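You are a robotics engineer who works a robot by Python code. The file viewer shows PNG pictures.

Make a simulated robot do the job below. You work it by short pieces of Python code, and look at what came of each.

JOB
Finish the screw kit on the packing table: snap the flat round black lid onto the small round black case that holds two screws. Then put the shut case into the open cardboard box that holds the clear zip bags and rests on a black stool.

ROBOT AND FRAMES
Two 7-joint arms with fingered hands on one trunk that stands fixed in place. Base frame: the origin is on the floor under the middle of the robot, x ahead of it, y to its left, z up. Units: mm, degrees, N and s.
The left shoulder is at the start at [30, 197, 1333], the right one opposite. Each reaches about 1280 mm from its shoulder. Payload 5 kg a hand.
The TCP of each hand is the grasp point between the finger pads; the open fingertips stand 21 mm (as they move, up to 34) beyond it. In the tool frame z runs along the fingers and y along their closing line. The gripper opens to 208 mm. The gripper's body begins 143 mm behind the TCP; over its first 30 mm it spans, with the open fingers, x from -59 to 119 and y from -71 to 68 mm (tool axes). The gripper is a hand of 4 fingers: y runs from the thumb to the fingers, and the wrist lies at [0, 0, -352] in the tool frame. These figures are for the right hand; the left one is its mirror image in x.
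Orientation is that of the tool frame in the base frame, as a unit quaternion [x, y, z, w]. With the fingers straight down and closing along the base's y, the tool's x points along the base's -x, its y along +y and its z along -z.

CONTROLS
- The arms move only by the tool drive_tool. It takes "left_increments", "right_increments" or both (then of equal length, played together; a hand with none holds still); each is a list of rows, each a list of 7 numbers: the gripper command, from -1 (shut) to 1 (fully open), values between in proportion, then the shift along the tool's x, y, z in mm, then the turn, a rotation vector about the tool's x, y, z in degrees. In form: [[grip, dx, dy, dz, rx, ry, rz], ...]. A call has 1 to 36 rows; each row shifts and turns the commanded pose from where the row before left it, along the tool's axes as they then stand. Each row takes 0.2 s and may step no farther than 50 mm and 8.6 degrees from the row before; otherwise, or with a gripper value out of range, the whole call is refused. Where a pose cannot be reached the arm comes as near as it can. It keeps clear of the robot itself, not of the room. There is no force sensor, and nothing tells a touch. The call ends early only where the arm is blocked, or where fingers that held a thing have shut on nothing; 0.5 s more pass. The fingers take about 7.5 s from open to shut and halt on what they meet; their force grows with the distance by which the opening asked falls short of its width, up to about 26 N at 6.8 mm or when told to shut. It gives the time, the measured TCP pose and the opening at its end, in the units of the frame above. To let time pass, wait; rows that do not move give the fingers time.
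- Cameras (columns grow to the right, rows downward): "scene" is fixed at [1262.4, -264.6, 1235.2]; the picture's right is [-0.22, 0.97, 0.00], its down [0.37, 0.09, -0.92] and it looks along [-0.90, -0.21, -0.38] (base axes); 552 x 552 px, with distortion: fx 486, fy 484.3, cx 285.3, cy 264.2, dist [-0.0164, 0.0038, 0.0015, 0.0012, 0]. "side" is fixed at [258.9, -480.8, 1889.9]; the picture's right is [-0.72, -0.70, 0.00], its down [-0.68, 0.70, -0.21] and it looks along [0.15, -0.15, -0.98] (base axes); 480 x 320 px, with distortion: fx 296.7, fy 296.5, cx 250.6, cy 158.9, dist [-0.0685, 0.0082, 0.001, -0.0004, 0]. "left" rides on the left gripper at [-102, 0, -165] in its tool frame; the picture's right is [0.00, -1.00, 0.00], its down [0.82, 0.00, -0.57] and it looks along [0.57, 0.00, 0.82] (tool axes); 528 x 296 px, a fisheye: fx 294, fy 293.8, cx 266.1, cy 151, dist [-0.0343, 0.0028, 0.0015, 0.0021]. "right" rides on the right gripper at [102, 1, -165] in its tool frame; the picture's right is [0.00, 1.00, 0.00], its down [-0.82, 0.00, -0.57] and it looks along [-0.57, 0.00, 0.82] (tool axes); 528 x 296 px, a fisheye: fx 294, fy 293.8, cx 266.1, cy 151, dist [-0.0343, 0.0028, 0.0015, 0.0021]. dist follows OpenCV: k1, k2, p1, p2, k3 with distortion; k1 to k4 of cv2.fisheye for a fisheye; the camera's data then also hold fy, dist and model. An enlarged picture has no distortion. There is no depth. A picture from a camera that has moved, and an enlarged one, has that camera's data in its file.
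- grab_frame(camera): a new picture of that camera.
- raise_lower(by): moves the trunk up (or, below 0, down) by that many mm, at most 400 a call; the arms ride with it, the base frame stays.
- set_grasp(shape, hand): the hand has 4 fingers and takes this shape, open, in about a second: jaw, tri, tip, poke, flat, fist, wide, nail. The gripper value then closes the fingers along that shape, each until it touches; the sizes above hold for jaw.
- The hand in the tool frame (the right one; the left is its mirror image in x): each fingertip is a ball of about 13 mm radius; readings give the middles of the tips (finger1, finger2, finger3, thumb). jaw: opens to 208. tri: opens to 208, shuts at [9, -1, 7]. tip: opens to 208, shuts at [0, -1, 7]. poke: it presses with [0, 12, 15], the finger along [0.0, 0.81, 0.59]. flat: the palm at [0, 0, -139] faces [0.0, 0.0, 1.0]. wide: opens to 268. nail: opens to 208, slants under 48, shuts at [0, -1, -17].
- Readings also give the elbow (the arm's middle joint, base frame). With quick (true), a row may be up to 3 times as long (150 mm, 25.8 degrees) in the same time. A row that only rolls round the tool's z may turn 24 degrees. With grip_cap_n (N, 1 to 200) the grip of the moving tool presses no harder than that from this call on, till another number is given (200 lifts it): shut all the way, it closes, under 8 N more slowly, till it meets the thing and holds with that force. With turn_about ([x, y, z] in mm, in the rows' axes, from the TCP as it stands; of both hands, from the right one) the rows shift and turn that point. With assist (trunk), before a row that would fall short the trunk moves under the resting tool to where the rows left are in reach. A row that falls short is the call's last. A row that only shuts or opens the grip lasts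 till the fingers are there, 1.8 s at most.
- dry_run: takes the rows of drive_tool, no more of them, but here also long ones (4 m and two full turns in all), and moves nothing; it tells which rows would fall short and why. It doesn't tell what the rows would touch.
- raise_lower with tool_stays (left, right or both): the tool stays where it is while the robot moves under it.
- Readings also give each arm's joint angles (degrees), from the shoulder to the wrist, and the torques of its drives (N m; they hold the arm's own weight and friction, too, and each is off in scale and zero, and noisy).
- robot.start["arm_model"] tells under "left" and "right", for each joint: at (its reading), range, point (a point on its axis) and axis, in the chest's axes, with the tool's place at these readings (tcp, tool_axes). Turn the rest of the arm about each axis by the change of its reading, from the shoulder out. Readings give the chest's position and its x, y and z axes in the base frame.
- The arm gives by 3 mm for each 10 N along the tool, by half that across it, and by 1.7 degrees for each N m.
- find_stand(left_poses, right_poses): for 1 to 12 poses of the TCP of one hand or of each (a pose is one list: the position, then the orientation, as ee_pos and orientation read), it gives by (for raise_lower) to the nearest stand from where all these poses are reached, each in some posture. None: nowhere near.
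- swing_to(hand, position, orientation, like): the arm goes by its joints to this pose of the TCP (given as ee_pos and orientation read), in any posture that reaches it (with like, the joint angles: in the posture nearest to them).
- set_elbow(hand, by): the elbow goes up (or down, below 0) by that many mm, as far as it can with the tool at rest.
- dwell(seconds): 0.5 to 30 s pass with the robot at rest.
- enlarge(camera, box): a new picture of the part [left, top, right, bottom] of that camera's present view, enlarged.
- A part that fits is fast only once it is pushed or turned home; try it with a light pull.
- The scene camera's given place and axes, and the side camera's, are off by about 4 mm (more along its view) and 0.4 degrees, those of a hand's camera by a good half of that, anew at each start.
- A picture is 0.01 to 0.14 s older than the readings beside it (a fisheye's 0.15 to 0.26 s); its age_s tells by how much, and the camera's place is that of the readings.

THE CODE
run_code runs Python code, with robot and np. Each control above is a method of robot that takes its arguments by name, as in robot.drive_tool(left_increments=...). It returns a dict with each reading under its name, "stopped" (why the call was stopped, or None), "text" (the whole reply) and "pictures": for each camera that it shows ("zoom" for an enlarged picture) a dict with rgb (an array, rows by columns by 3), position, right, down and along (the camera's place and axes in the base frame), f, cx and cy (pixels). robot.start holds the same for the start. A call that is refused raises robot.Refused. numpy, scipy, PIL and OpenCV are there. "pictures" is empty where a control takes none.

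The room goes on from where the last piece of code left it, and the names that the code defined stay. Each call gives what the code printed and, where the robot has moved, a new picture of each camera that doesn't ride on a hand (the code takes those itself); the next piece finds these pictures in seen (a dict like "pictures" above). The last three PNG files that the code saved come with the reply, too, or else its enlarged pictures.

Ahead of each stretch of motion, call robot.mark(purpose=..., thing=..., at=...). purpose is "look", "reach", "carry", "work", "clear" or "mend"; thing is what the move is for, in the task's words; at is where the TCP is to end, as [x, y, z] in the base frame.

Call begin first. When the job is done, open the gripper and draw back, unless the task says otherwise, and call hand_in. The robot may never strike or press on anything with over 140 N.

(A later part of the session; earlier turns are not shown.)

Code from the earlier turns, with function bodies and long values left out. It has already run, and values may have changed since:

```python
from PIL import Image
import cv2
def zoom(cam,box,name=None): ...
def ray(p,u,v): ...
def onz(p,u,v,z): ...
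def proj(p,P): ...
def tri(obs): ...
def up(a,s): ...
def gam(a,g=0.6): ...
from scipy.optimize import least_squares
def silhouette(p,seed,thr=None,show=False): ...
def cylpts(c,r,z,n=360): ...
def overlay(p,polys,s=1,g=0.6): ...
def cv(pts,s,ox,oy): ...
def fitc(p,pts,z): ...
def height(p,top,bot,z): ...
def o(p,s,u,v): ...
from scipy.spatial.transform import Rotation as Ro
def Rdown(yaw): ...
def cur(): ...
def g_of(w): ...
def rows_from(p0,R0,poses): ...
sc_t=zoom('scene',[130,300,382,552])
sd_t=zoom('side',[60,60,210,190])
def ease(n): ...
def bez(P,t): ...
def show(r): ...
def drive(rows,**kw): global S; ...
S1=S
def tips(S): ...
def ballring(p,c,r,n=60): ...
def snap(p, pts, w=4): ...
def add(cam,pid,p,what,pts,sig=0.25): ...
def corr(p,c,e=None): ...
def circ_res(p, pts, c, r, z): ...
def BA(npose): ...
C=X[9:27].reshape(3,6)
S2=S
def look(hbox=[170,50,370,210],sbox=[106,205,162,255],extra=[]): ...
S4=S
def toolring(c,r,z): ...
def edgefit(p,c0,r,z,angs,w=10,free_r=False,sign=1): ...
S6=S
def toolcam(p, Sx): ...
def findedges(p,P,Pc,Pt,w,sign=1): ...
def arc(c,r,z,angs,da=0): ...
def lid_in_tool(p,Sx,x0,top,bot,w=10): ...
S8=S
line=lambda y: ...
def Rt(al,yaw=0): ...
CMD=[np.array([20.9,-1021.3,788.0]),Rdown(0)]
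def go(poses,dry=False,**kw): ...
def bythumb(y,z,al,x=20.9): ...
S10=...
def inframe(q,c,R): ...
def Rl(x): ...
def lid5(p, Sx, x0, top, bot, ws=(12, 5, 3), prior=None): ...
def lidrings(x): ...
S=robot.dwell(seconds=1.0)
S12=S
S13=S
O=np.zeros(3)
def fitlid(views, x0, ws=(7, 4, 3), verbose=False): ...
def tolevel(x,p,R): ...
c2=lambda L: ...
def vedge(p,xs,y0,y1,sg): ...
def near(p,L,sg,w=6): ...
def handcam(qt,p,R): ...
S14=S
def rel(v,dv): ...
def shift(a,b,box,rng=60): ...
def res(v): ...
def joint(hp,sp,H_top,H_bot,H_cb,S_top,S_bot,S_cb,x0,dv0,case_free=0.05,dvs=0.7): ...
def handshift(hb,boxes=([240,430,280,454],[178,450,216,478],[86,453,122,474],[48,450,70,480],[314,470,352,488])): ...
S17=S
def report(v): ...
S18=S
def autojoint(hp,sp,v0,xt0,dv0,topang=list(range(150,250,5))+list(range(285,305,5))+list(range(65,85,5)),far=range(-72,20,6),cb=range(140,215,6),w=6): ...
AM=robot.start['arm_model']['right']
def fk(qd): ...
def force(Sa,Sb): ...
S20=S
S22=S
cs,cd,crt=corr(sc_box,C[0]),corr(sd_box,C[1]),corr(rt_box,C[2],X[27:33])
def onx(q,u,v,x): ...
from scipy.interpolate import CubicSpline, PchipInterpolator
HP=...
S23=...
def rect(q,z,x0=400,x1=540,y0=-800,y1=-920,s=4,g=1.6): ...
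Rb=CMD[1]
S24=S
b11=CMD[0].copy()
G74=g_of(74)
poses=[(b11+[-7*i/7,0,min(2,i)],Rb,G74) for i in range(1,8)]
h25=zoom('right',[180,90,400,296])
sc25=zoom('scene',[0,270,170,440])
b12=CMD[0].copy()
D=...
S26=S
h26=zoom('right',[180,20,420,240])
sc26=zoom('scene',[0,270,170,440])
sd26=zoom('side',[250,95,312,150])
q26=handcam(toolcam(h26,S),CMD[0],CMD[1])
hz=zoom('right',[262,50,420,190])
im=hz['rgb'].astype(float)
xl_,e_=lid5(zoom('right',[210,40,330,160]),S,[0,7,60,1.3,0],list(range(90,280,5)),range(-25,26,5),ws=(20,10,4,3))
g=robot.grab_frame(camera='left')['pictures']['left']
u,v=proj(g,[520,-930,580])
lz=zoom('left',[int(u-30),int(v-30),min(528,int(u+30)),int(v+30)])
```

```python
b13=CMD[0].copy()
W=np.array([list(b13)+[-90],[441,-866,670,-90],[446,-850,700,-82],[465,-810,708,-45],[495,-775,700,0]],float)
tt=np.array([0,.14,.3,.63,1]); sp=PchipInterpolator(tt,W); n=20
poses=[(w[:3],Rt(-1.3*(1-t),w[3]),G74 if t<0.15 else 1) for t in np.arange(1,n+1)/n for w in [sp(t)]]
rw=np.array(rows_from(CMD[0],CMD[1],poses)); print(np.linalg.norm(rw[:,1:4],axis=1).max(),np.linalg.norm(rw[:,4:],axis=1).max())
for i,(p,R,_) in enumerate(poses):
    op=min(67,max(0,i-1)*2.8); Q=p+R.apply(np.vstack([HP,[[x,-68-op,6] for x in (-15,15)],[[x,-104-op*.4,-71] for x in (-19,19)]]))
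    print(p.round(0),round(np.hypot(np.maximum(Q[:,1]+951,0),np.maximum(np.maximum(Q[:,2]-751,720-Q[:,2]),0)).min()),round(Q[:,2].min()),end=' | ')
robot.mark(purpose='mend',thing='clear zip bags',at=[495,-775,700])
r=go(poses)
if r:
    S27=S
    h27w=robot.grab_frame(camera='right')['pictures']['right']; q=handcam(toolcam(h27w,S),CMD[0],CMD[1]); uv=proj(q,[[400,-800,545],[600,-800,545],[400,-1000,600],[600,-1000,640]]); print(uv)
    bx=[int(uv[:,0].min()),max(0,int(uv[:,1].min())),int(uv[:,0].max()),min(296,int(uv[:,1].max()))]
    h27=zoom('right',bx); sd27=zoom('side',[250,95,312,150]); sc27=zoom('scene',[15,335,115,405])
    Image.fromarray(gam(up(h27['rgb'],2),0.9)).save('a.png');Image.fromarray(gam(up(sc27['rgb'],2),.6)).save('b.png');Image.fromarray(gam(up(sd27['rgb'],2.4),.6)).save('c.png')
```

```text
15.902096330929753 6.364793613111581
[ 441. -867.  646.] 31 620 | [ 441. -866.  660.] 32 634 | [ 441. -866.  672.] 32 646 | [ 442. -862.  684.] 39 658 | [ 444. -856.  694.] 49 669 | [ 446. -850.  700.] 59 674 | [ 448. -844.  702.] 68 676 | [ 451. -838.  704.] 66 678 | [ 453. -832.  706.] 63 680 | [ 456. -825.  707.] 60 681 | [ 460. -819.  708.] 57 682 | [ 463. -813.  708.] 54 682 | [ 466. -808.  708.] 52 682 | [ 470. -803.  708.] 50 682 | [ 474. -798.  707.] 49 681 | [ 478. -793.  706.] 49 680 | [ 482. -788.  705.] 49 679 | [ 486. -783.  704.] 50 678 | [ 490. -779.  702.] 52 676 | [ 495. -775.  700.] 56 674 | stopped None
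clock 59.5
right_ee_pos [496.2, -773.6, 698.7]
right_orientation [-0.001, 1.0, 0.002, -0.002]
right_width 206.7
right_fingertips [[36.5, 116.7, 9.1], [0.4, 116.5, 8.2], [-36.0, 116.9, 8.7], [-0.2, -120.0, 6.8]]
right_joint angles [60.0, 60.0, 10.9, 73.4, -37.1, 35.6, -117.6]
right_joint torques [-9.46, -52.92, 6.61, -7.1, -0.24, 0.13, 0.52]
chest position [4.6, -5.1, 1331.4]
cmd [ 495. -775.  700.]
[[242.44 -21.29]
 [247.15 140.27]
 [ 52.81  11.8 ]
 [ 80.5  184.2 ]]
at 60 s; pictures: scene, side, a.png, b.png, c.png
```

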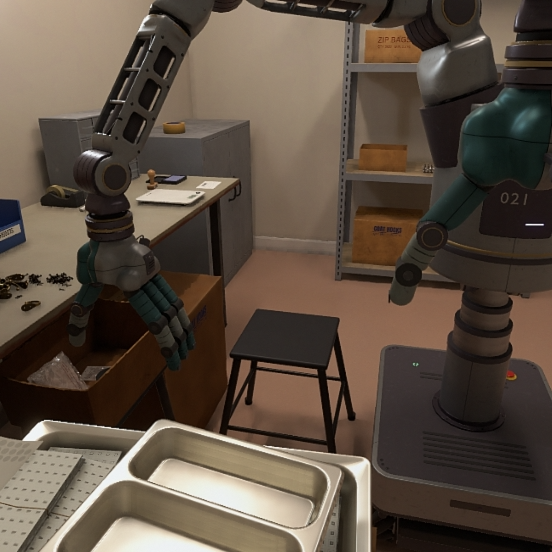

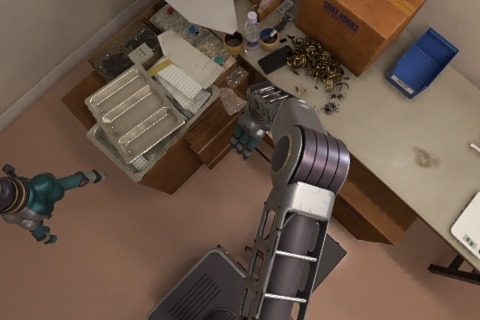

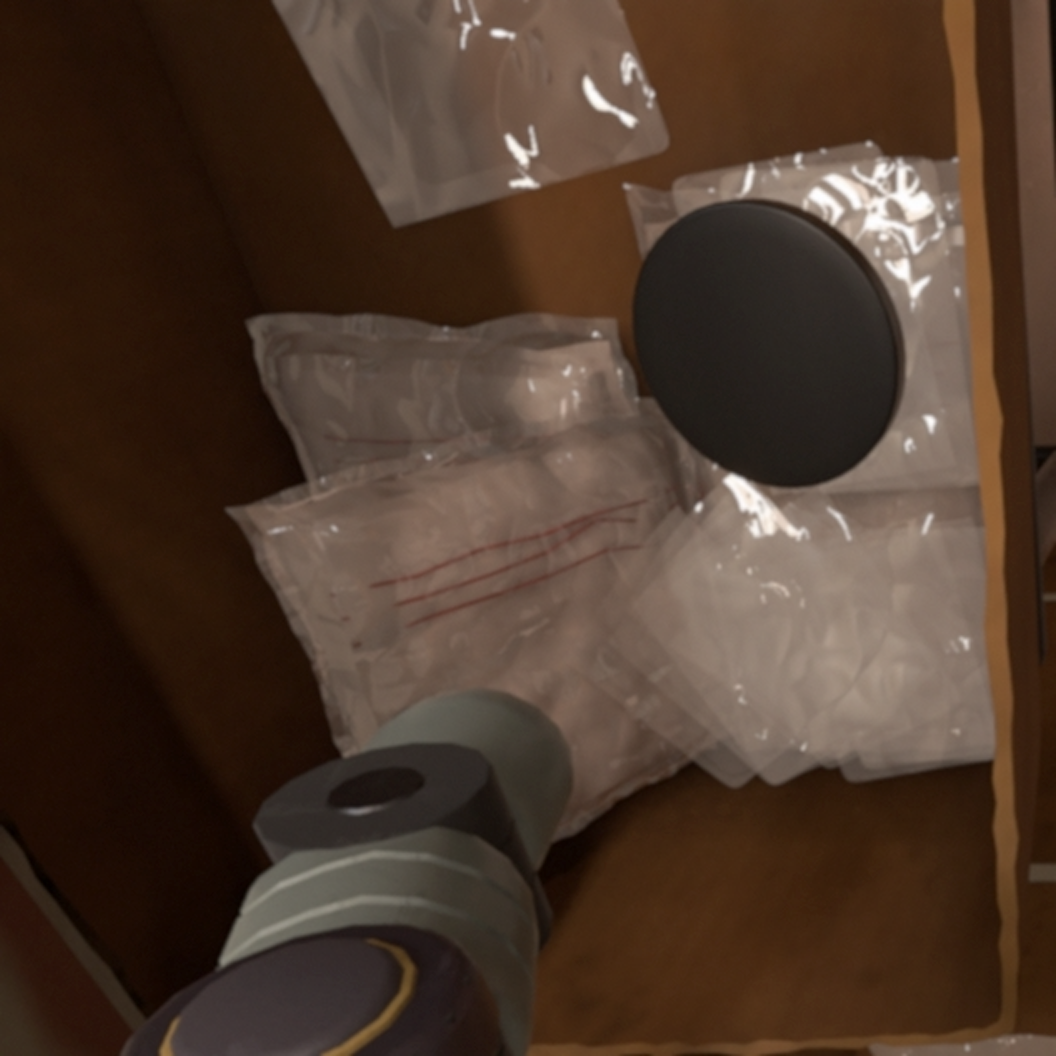

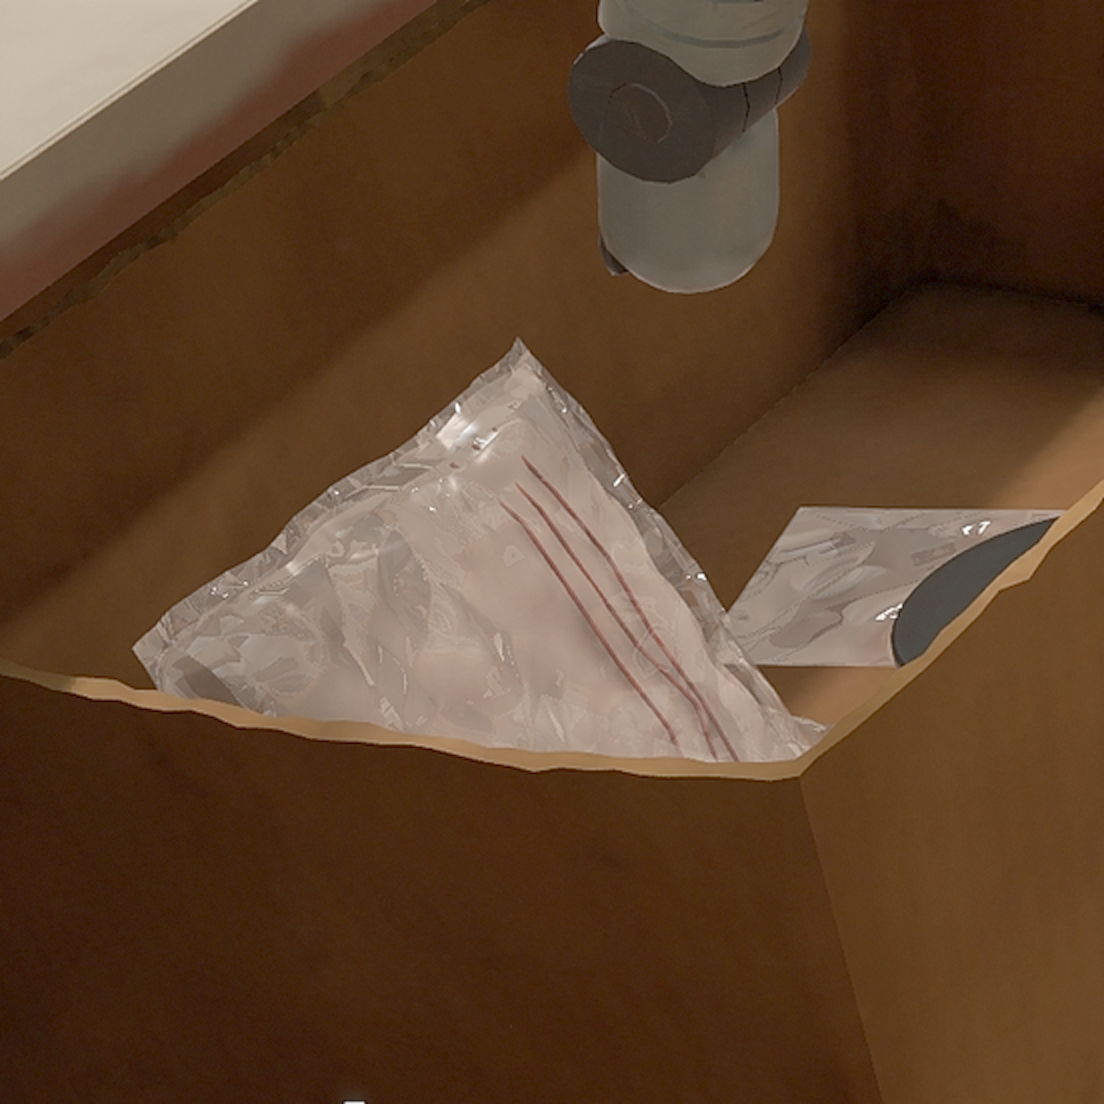

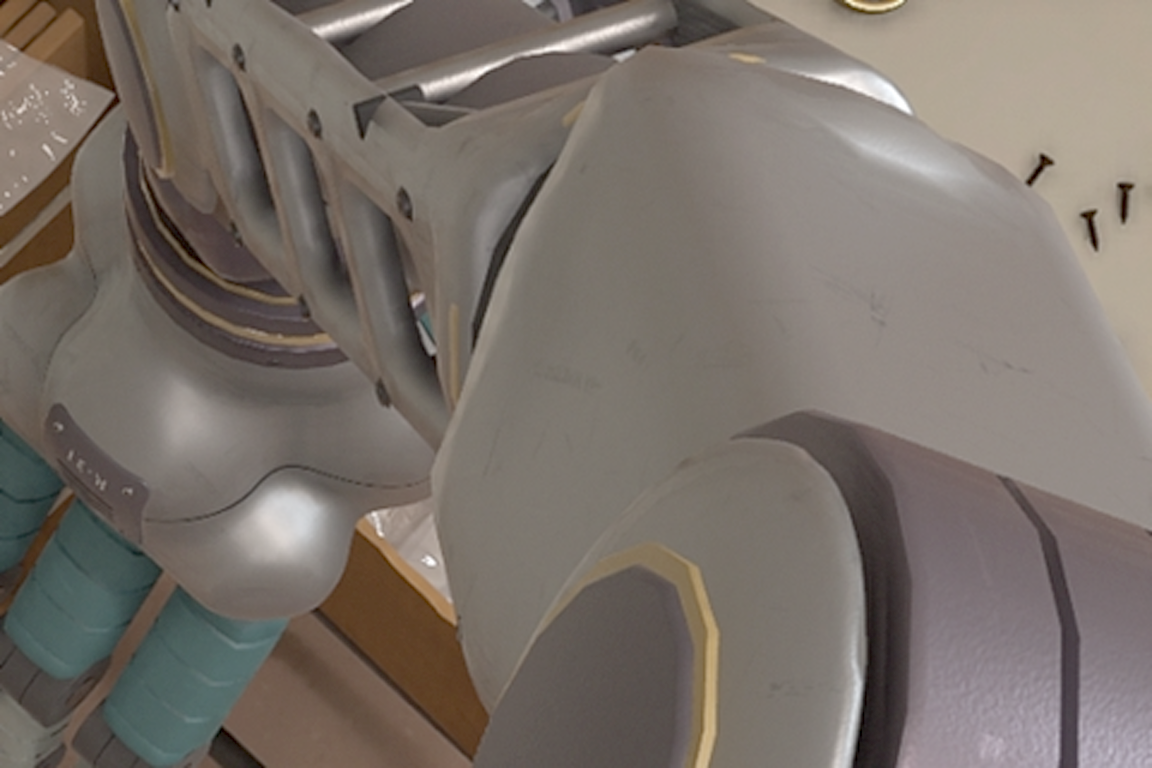

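```python
q=handcam(toolcam(h27w,S),CMD[0],CMD[1]); uv=proj(q,[[470,-805,548],[600,-805,548],[470,-935,560],[600,-935,560]])
bx=[int(uv[:,0].min()),max(0,int(uv[:,1].min())),int(uv[:,0].max()),min(296,int(uv[:,1].max()))]
def zavg(cam,bx,n=4):
    ps=[zoom(cam,bx) for _ in range(n)]; p=dict(ps[0]); p['rgb']=np.mean([x['rgb'] for x in ps],0).astype(np.uint8); p['fl']=np.mean([x['rgb'] for x in ps],0).astype(np.float32); return p
h27b=zavg('right',bx); q27=handcam(toolcam(h27b,S),CMD[0],CMD[1])
def rect2(q,z,x0=460,x1=610,y0=-800,y1=-950,s=7,lo=50,hi=135,grid=True):
    xs=np.arange(x0,x1,1/s); ys=np.arange(y0,y1,-1/s); XX,YY=np.meshgrid(xs,ys)
    uv=proj(q,np.stack([XX.ravel(),YY.ravel(),np.full(XX.size,float(z))],1)).astype(np.float32)
    src=q.get('fl',q['rgb'].astype(np.float32))[...,2]
    im=cv2.remap(src,uv[:,0].reshape(XX.shape),uv[:,1].reshape(XX.shape),cv2.INTER_CUBIC)
    im=np.minimum(im,hi+10); im=im+2.0*(cv2.GaussianBlur(im,(0,0),1.5)-cv2.GaussianBlur(im,(0,0),14))
    im=cv2.cvtColor((255*np.clip((im-lo)/(hi-lo),0,1)).astype(np.uint8),cv2.COLOR_GRAY2RGB)
    for x in range(x0,x1,20):
        cv2.putText(im,str(x),((x-x0)*s+2,12),0,.45,(255,60,0))
        for y in range(y0,y1,-20): cv2.circle(im,((x-x0)*s,(y0-y)*s),2,(0,255,255),-1); cv2.putText(im,str(y),(0,(y0-y)*s-2),0,.45,(255,255,0))
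    return im
Image.fromarray(rect2(q27,550,lo=25,hi=130)).save('a.png')
Image.fromarray(up(h27b['rgb'],2)).save('b.png')
q26b=handcam(toolcam(hz,S),b13,Rb); Image.fromarray(rect2(q26b,550,lo=30,hi=165)).save('c.png')
```

```text
at 60 s; pictures: a.png, b.png, c.png
```

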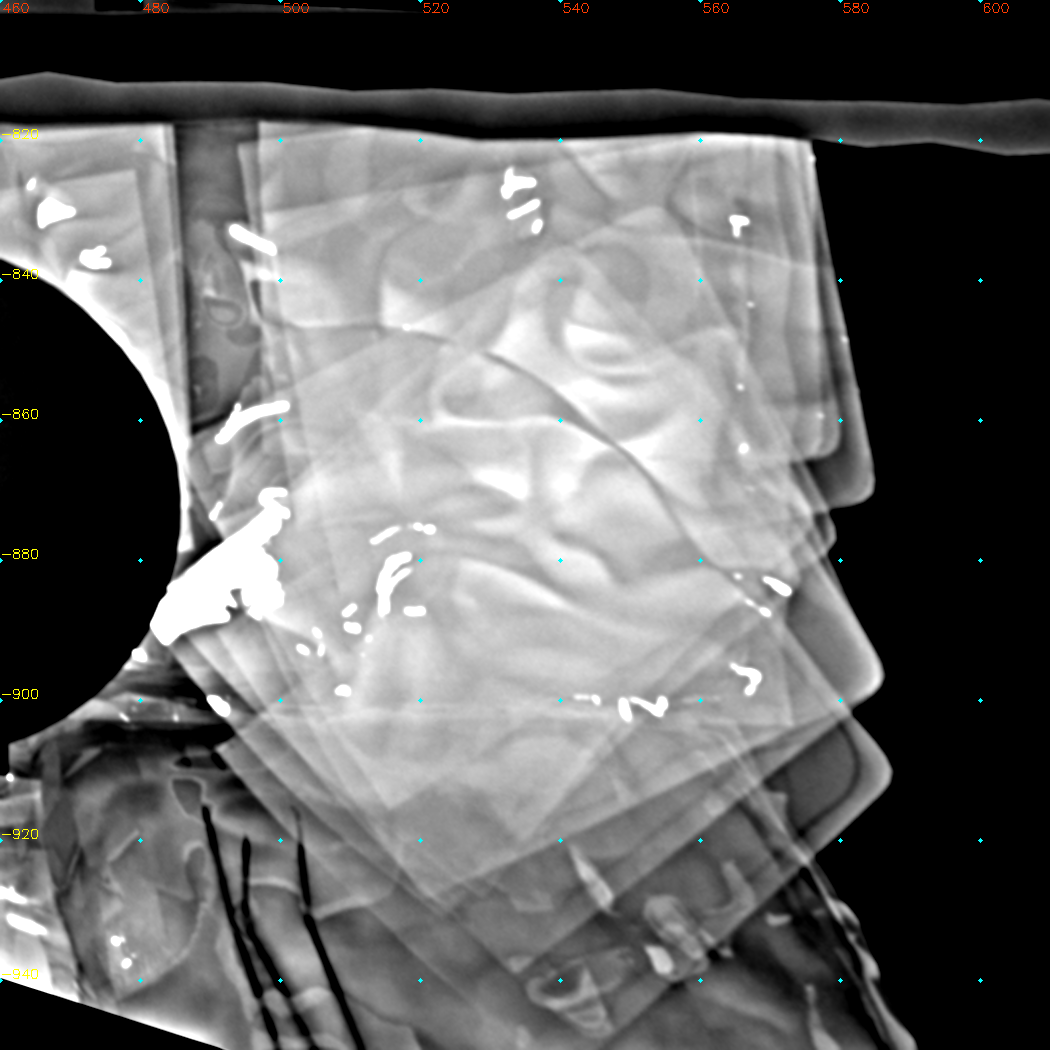

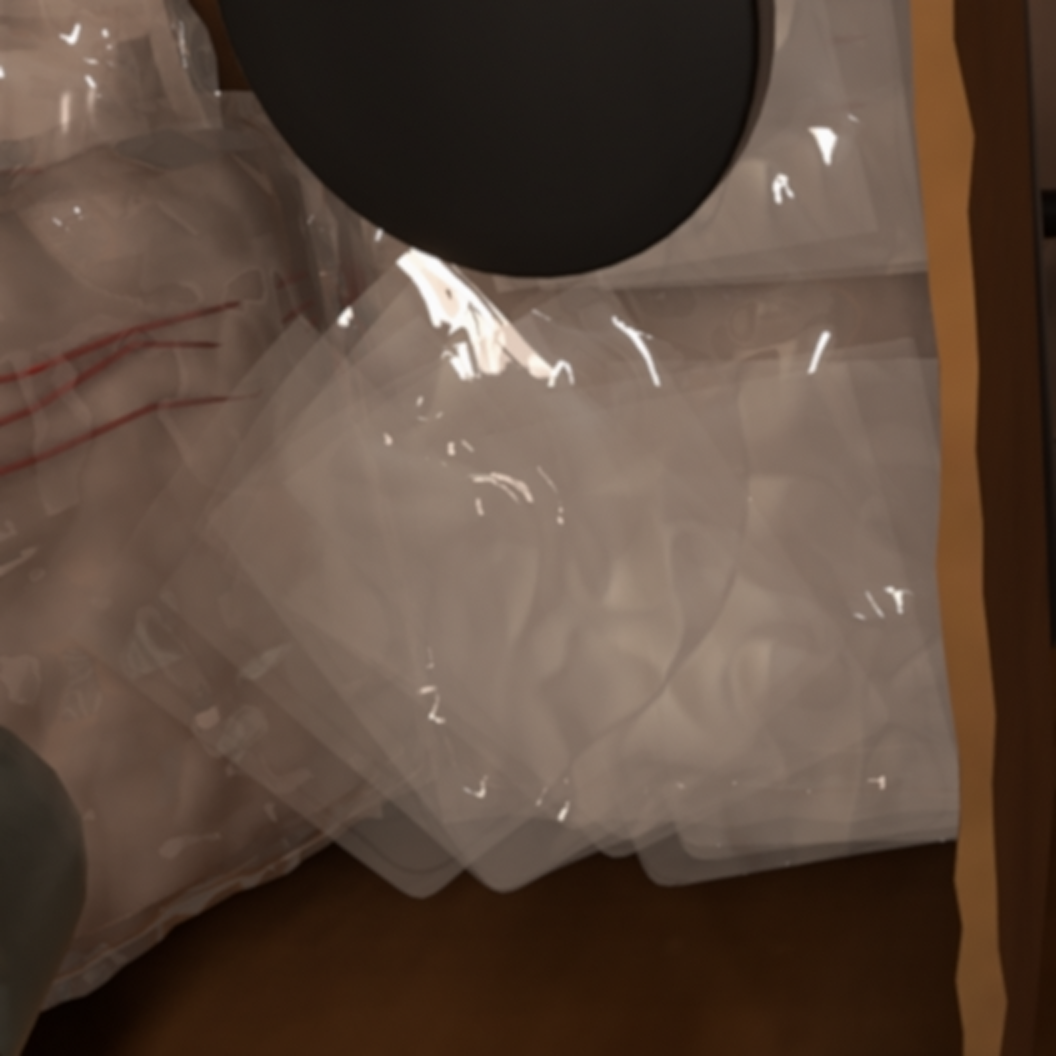

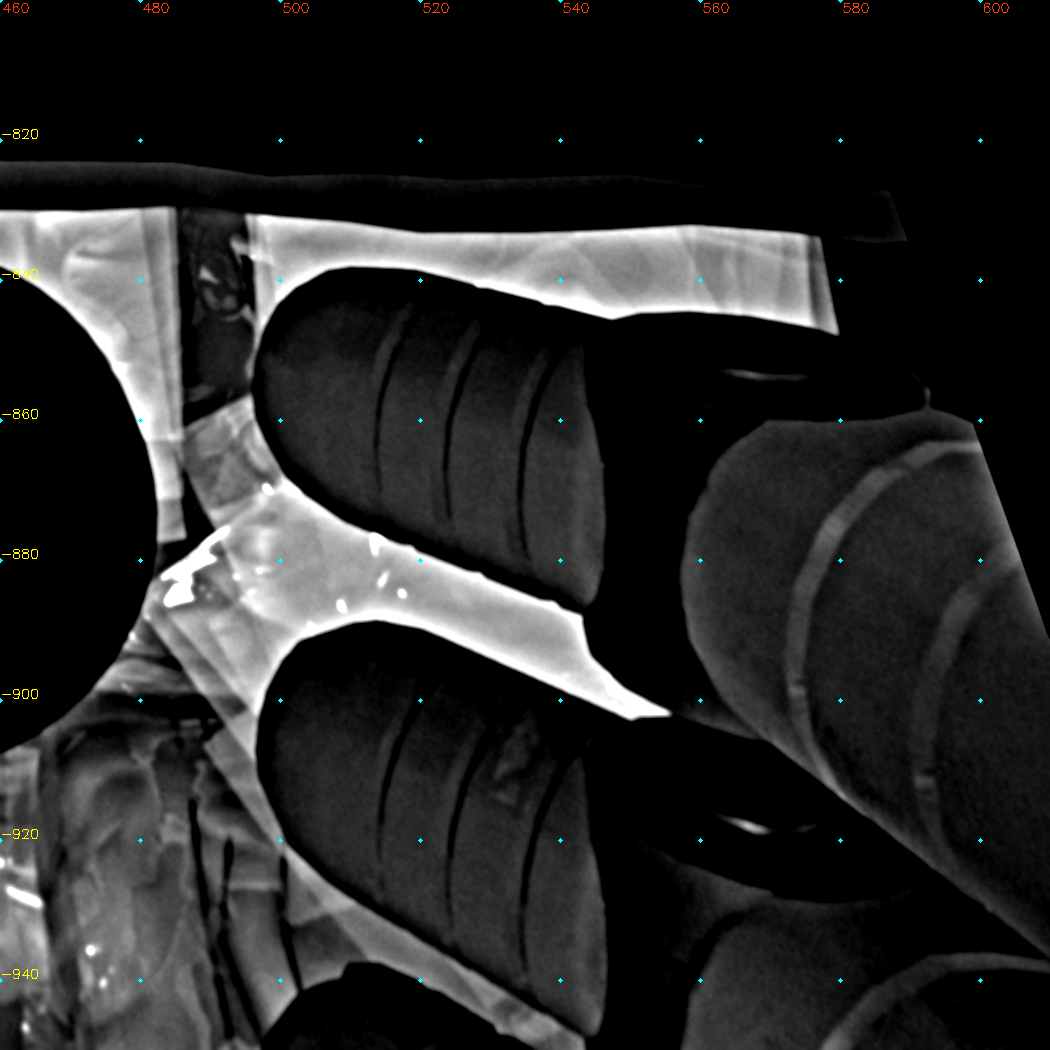

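```python
TB=np.array([0,-119.6,6.4])
def Rm(al,lean=10,yaw=0): return Ro.from_euler('y',-lean,degrees=True)*Rt(al,yaw)
def ball(x,y,z,al=-21,lean=10):  # pose with the thumb's ball centre at x,y,z
    R=Rm(al,lean); return (np.array([x,y,z],float)-R.apply(TB),R,1)
def casepose(hp,c0,top=range(0,360,6),ws=(14,8,4,3)):
    q=inframe(handcam(toolcam(hp,S),CMD[0],CMD[1]),O,Rdown(0)); x=np.r_[Rdown(0).inv().apply(c0),0,0]
    for ww in ws:
        ql=inframe(q,x[:3],Rl(x)); cam=ql['position']; ca=np.degrees(np.arctan2(cam[1],cam[0]))
        far=[a for a in top if np.cos(np.radians(a-ca))<0.15]; nr=[a for a in top if np.cos(np.radians(a-ca))>0.6]
        pt=findedges(ql,arc(O,33.04,0,far),O,arc(O,33.04,0,far,.2),ww); pb=findedges(ql,arc(O,33.04,10.3,nr),O+[0,0,10.3],arc(O,33.04,10.3,nr,.2),ww) if nr else None
        def res(x):
            ql=inframe(q,x[:3],Rl(x)); return np.r_[circ_res(ql,pt,O[:2],33.04,0),circ_res(ql,pb,O[:2],33.04,10.3) if nr else [],x[3:]*0.05]
        f=least_squares(res,x,loss='cauchy',f_scale=0.15 if ww<6 else 0.8); x=f.x
    return Rdown(0).apply(x[:3]),x[3:],np.median(np.abs(f.fun))
print('case',casepose(h27,[446,-870,569]))
THP=np.array([[0,-119.6,6.4,15],[0,-110,-28,17],[0,-92,-78,19],[0,-70,-108,20],[0,-45,-139,22]])
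W=np.array([[495,-894.6,693.6,0,0],[515,-872,672,-11,5],[536,-848,635,-20,9],[544,-833,595,-21,10],[545,-829,560.5,-21,10]])
sp=PchipInterpolator([0,.25,.55,.8,1],W); poses=[ball(*sp(t)) for t in ease(12)]
for p,R,_ in poses:
    Q=p+R.apply(THP[:,:3]); print(round((np.hypot(Q[:,1]+805,np.maximum(Q[:,2]-655,0))-THP[:,3]).min()),end=' ')
robot.mark(purpose='mend',thing='clear zip bags',at=[float(v) for v in poses[-1][0]])
r=go(poses)
def peek(name='a.png',z=550,lo=25,hi=130):
    w=robot.grab_frame(camera='right')['pictures']['right']; q=handcam(toolcam(w,S),CMD[0],CMD[1])
    uv=proj(q,[[410,-825,560],[600,-815,548],[440,-1020,560],[600,-1020,560],[460,-975,640]])
    bx=[max(0,int(uv[:,0].min())),max(0,int(uv[:,1].min())),min(528,int(uv[:,0].max())),min(296,int(uv[:,1].max()))]
    h=zavg('right',bx,2); Image.fromarray(gam(up(h['rgb'],2),0.9)).save(name)
    s=zoom('scene',[15,325,115,405]); Image.fromarray(gam(up(s['rgb'],1.6),.6)).save('c.png')
    uv=proj(q,[[470,-825,548],[600,-825,548],[470,-960,570],[600,-960,570]])
    bx=[max(0,int(uv[:,0].min())),max(0,int(uv[:,1].min())),min(528,int(uv[:,0].max())),min(296,int(uv[:,1].max()))]
    hb=zavg('right',bx,3); hi=np.percentile(hb['fl'][...,2],95)*1.15
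    Image.fromarray(rect2(handcam(toolcam(hb,S),CMD[0],CMD[1]),z,y0=-820,y1=-980,s=6,lo=hi*0.15,hi=hi)).save('b.png')
    return h,hb,s
if r:
    S28=S; h28,h28b,sc28=peek(); print('ball by reading',tips(S)[3]); print('case',casepose(h28,[446,-870,569],top=list(range(160,380,6))))
```

```text
case (array([ 446.25, -866.26,  571.33]), array([-1.5 ,  0.42]), np.float64(0.04023324597746022))
80 74 65 53 41 32 23 15 12 10 9 9 stopped None
clock 62.4
right_ee_pos [538.8, -720.5, 609.2]
right_orientation [-0.016, 0.981, 0.175, 0.084]
right_width 206.7
right_fingertips [[36.5, 116.7, 9.1], [0.4, 116.5, 8.2], [-36.0, 116.9, 8.7], [-0.2, -120.0, 6.8]]
right_joint angles [69.5, 79.9, 28.7, 47.3, -24.8, 52.8, -143.7]
right_joint torques [-9.74, -50.07, 7.68, -4.64, 0.96, 1.05, 0.44]
chest position [4.9, -4.1, 1331.1]
cmd [ 536.52 -719.64  608.59]
ball by reading [ 547.37 -830.74  562.08]
case (array([ 425.78, -746.77,  739.12]), array([1.83, 2.12]), np.float64(0.005175118667958111))
at 62 s; pictures: scene, side, a.png, c.png, b.png
```

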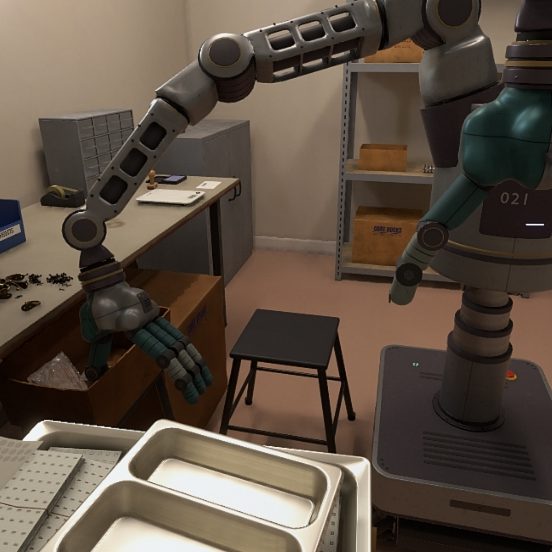

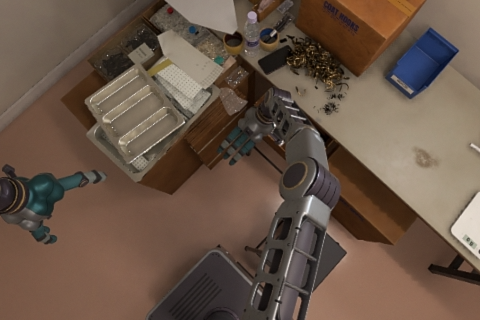

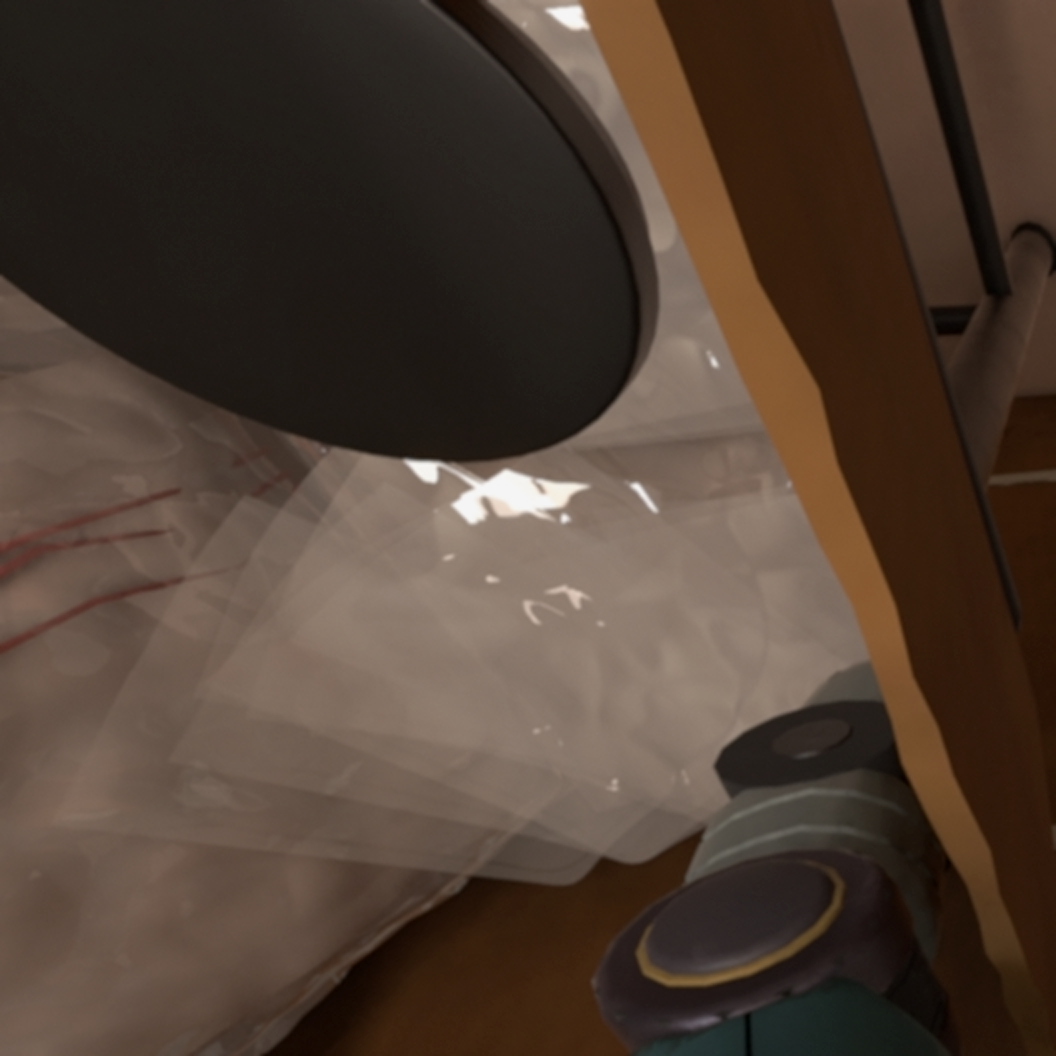

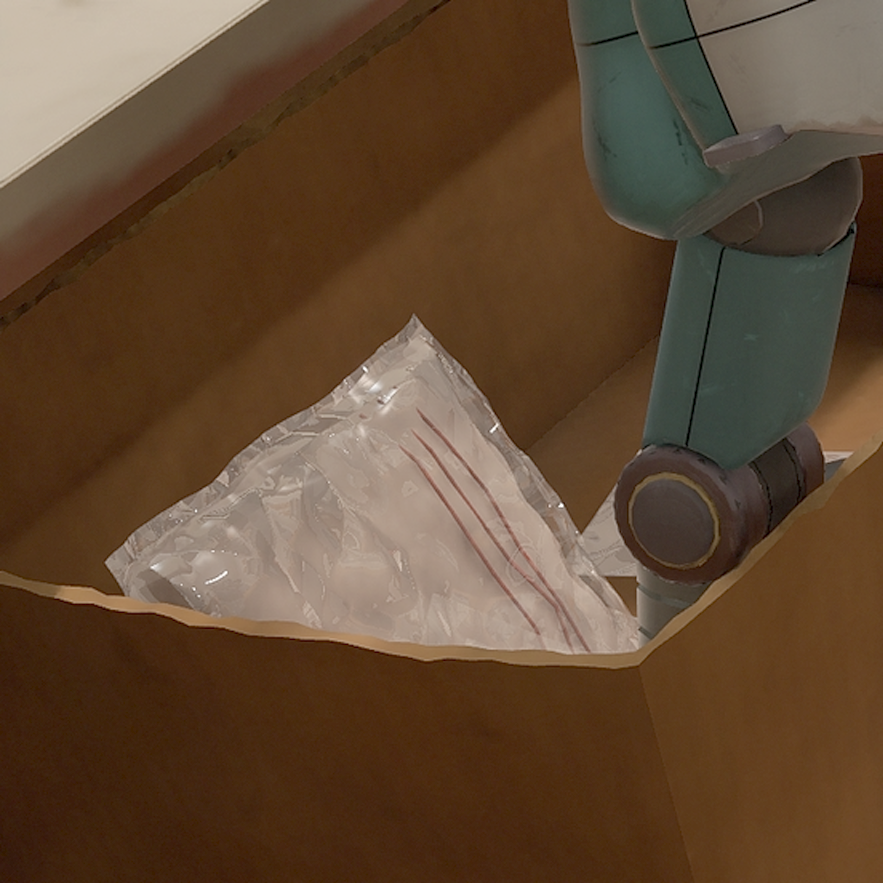

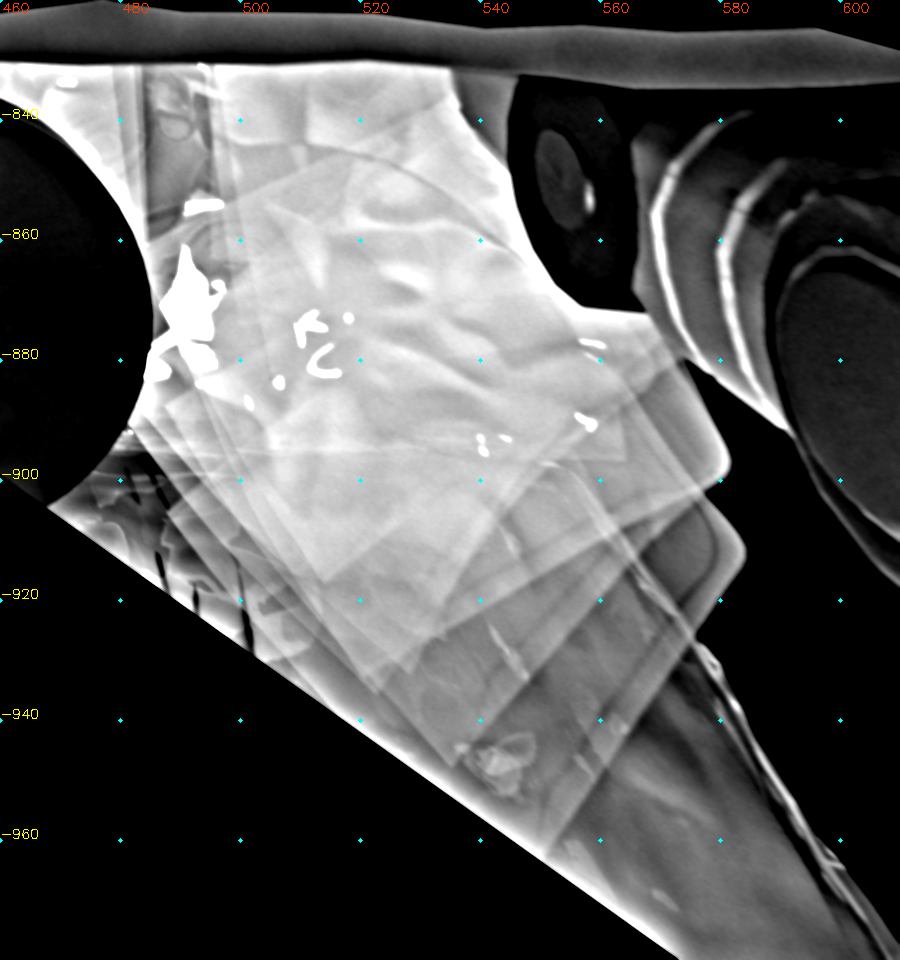

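```python
def fkR(qd):
    P=np.array(AM['point'],float); A=np.array(AM['axis'],float); Rs=[]; Rc=Ro.identity()
    for i in range(7):
        R=Ro.from_rotvec(Rc.apply(A[i]/np.linalg.norm(A[i]))*np.radians(qd[i]-AM['at'][i])); Rc=R*Rc; Rs.append(Rc)
    return Rs
def reg(qd):
    P,A,t=fk(qd); Rs=fkR(qd); Y=np.zeros((7,21))
    for j in range(7):
        for i in range(j,7):
            Y[j,3*i:3*i+3]=np.cross([0,0,1.],A[j])@Rs[i].as_matrix()
    return Y
FREE=[robot.start,S1,S2,S4,S8,S10,S13,S14,S17,S18,S22,S23,S26,S27]
SG=np.array([.6,.6,.45,.45,.1,.12,.08])
def fitgrav():
    Ys=[reg(s['right_joint angles']) for s in FREE]; Ts=np.array([s['right_joint torques'] for s in FREE])
    f=least_squares(lambda v:np.r_[((np.array([(Y@v[:21])*(1+v[21:28])+v[28:] for Y in Ys])-Ts)/SG).ravel(),v[:12]/30,v[12:15]/20,v[15:21]/5,v[21:28]/.04,v[28:]/(2*SG)],np.zeros(35))
    print('rms',np.sqrt(np.mean(f.fun[:7*len(FREE)]**2))); return f.x
GV=fitgrav()
def ext(Sx,pt=TB):
    qd=Sx['right_joint angles']; P,A,t=fk(qd); t=t+Ro.from_quat(Sx['right_orientation']).apply(pt); J=np.cross(A,(t-P)/1000)
    d=np.array(Sx['right_joint torques'])-((reg(qd)@GV[:21])*(1+GV[21:28])+GV[28:])
    return np.linalg.lstsq(-J/SG[:,None],d/SG,rcond=None)[0],d
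for s in (S6,S12,S20,S24,S25): print(ext(s,np.zeros(3))[0])
print(ext(S28))
for s,c in ((S23,600),(S26,630),(S27,700),(S28,608.59)): print(s['right_ee_pos'][2]-c,s['chest position'],s['chest axes'][2])
```

```text
rms 0.8140853228222462
Traceback (most recent call last):
  File "code59", line 24, in <module>
    for s in (S6,S12,S20,S24,S25): print(ext(s,np.zeros(3))[0])
                             ^^^
NameError: name 'S25' is not defined
at 62 s; pictures: none, as the robot has not moved
```

```python
for s in (S6,S12,S20,S24): print(ext(s,np.zeros(3))[0])
print(ext(S28))
for s,c in ((S23,600),(S26,630),(S27,700),(S28,608.59)): print(s['right_ee_pos'][2]-c,s['chest position'],s['chest axes'][2])
```

```text
[ 0.27 -0.08  3.66]
[0.24 0.38 0.41]
[-0.74  0.64 19.19]
[0.45 1.61 6.12]
(array([-0.74,  0.22,  4.11]), array([-0.14,  2.31, -1.97,  0.92,  0.03, -0.11, -0.08]))
0.7999999999999545 [4.4, -5.3, 1331.4] [0.0037, -0.0036, 1.0]
-0.7000000000000455 [4.3, -5.2, 1331.4] [0.0037, -0.0035, 1.0]
-1.2999999999999545 [4.6, -5.1, 1331.4] [0.0039, -0.0034, 1.0]
0.6100000000000136 [4.9, -4.1, 1331.1] [0.0035, -0.0032, 1.0]
at 62 s; pictures: none, as the robot has not moved
```

```python
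poses=[ball(544.5,-831,562),ball(544,-837,562.1,-20),ball(544,-844,562.1,-19),ball(544,-850,562.1,-18),ball(544,-854,562.1,-17.5)]
robot.mark(purpose='mend',thing='clear zip bags',at=[float(v) for v in poses[-1][0]])
r=go(poses)
if r:
    S29=S; h29,h29b,sc29=peek(); print('ball by reading',tips(S)[3],ext(S))
```

```text
stopped None
clock 63.8
right_ee_pos [537.4, -743.5, 601.8]
right_orientation [-0.015, 0.985, 0.148, 0.088]
right_width 207.8
right_fingertips [[36.5, 116.7, 9.1], [0.4, 116.5, 8.2], [-36.0, 116.9, 8.7], [-0.2, -119.2, 5.7]]
right_joint angles [69.5, 79.8, 27.7, 46.9, -25.6, 50.3, -143.5]
right_joint torques [-8.48, -50.26, 7.83, -3.64, 0.78, 1.13, 0.57]
chest position [4.9, -4.3, 1331.0]
cmd [ 536.69 -741.86  603.53]
ball by reading [ 545.19 -855.75  562.04] (array([ 0.06, -0.3 ,  3.96]), array([ 1.06,  2.52, -1.49,  2.37, -0.01,  0.21,  0.06]))
at 64 s; pictures: scene, side, a.png, c.png, b.png
```

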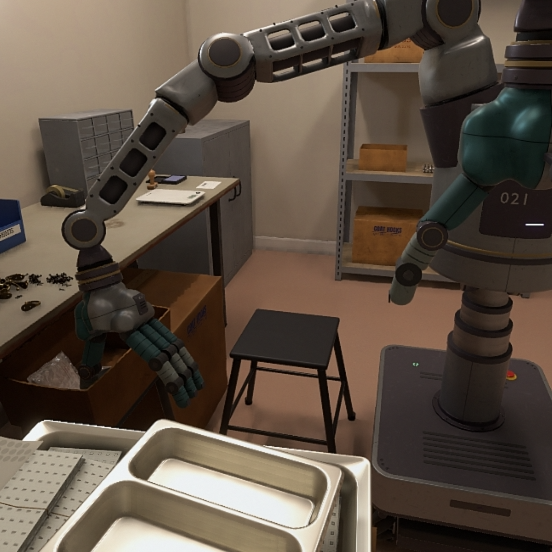

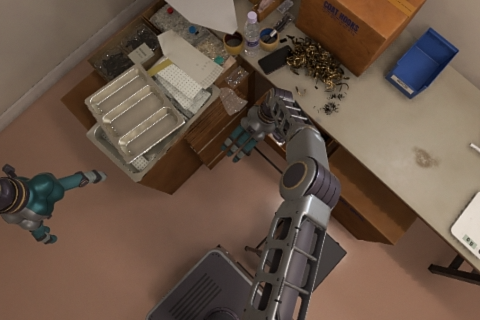

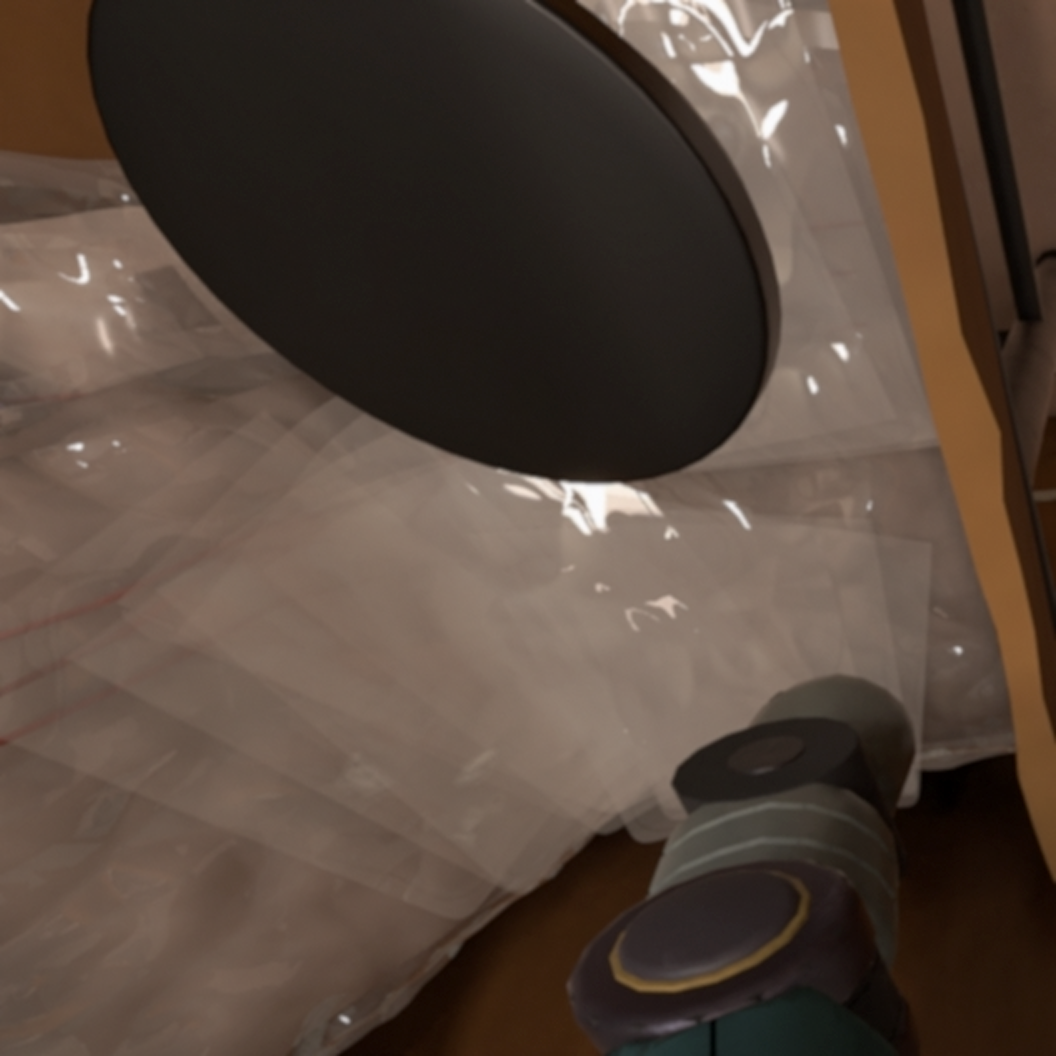

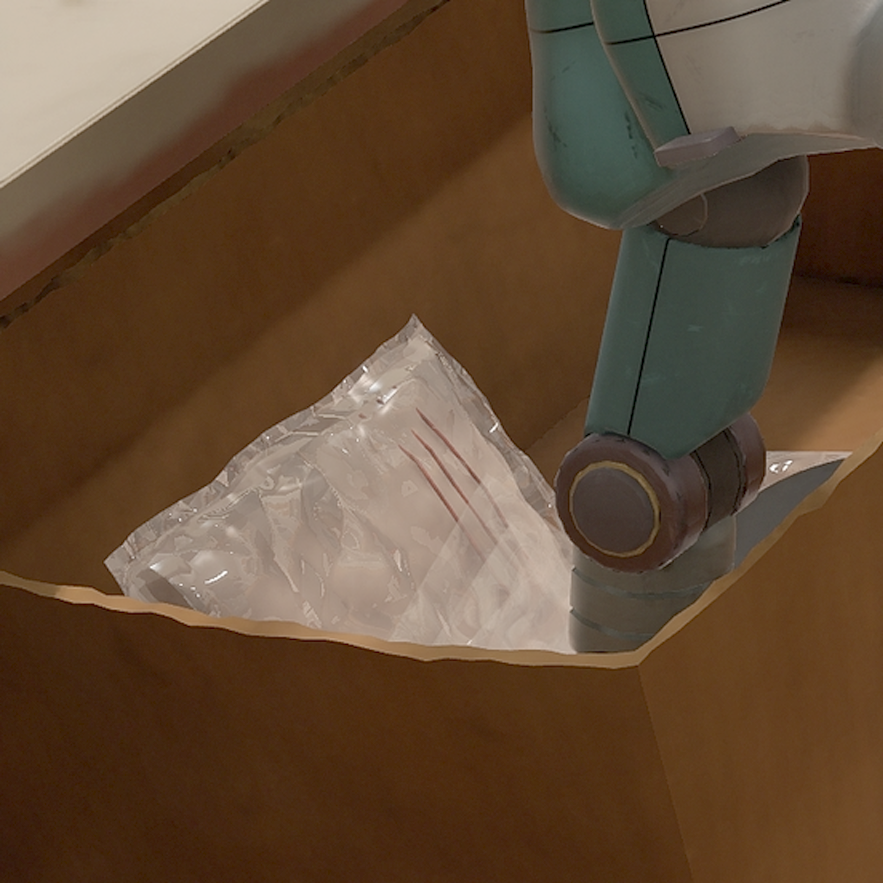

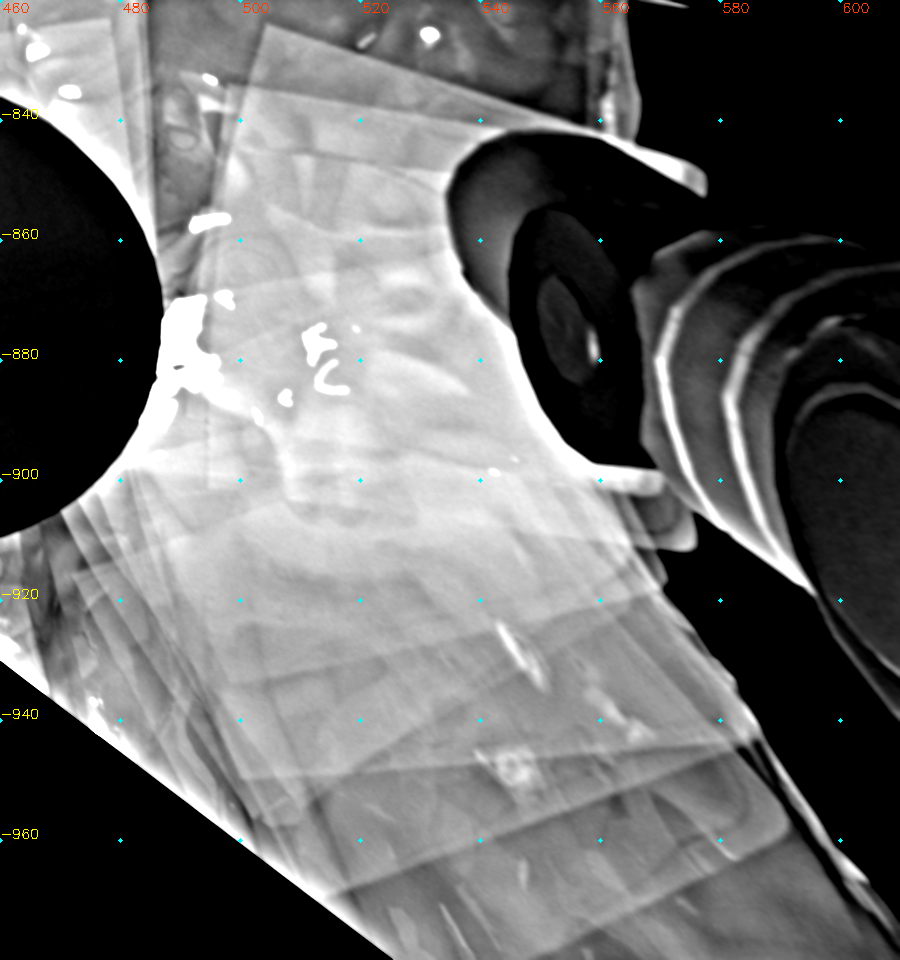

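```python
poses=[ball(543,-855,564.3,-17.3),ball(541,-860,564.5,-16.5),ball(540,-866,564.5,-15.6),ball(539,-871,564.7,-14.9),ball(539,-875,565,-14.3)]
robot.mark(purpose='mend',thing='clear zip bags',at=[float(v) for v in poses[-1][0]])
r=go(poses)
if r:
    S30=S; h30,h30b,sc30=peek(); print('ball by reading',tips(S)[3],ext(S))
```

```text
stopped None
clock 65.1
right_ee_pos [535.0, -759.8, 598.9]
right_orientation [-0.009, 0.988, 0.125, 0.088]
right_width 207.8
right_fingertips [[36.5, 116.7, 9.1], [0.4, 116.5, 8.2], [-36.0, 116.9, 8.7], [-0.2, -119.2, 5.7]]
right_joint angles [69.5, 79.1, 26.7, 47.7, -26.4, 47.7, -142.3]
right_joint torques [-9.64, -51.88, 8.51, -5.87, 0.95, 0.8, 0.48]
chest position [5.0, -4.6, 1331.0]
cmd [ 532.79 -760.69  600.2 ]
ball by reading [ 540.92 -873.84  564.24] (array([-0.45, -0.49,  1.27]), array([-0.15,  1.19, -0.62,  0.45,  0.29,  0.1 , -0.03]))
at 65 s; pictures: scene, side, a.png, c.png, b.png
```

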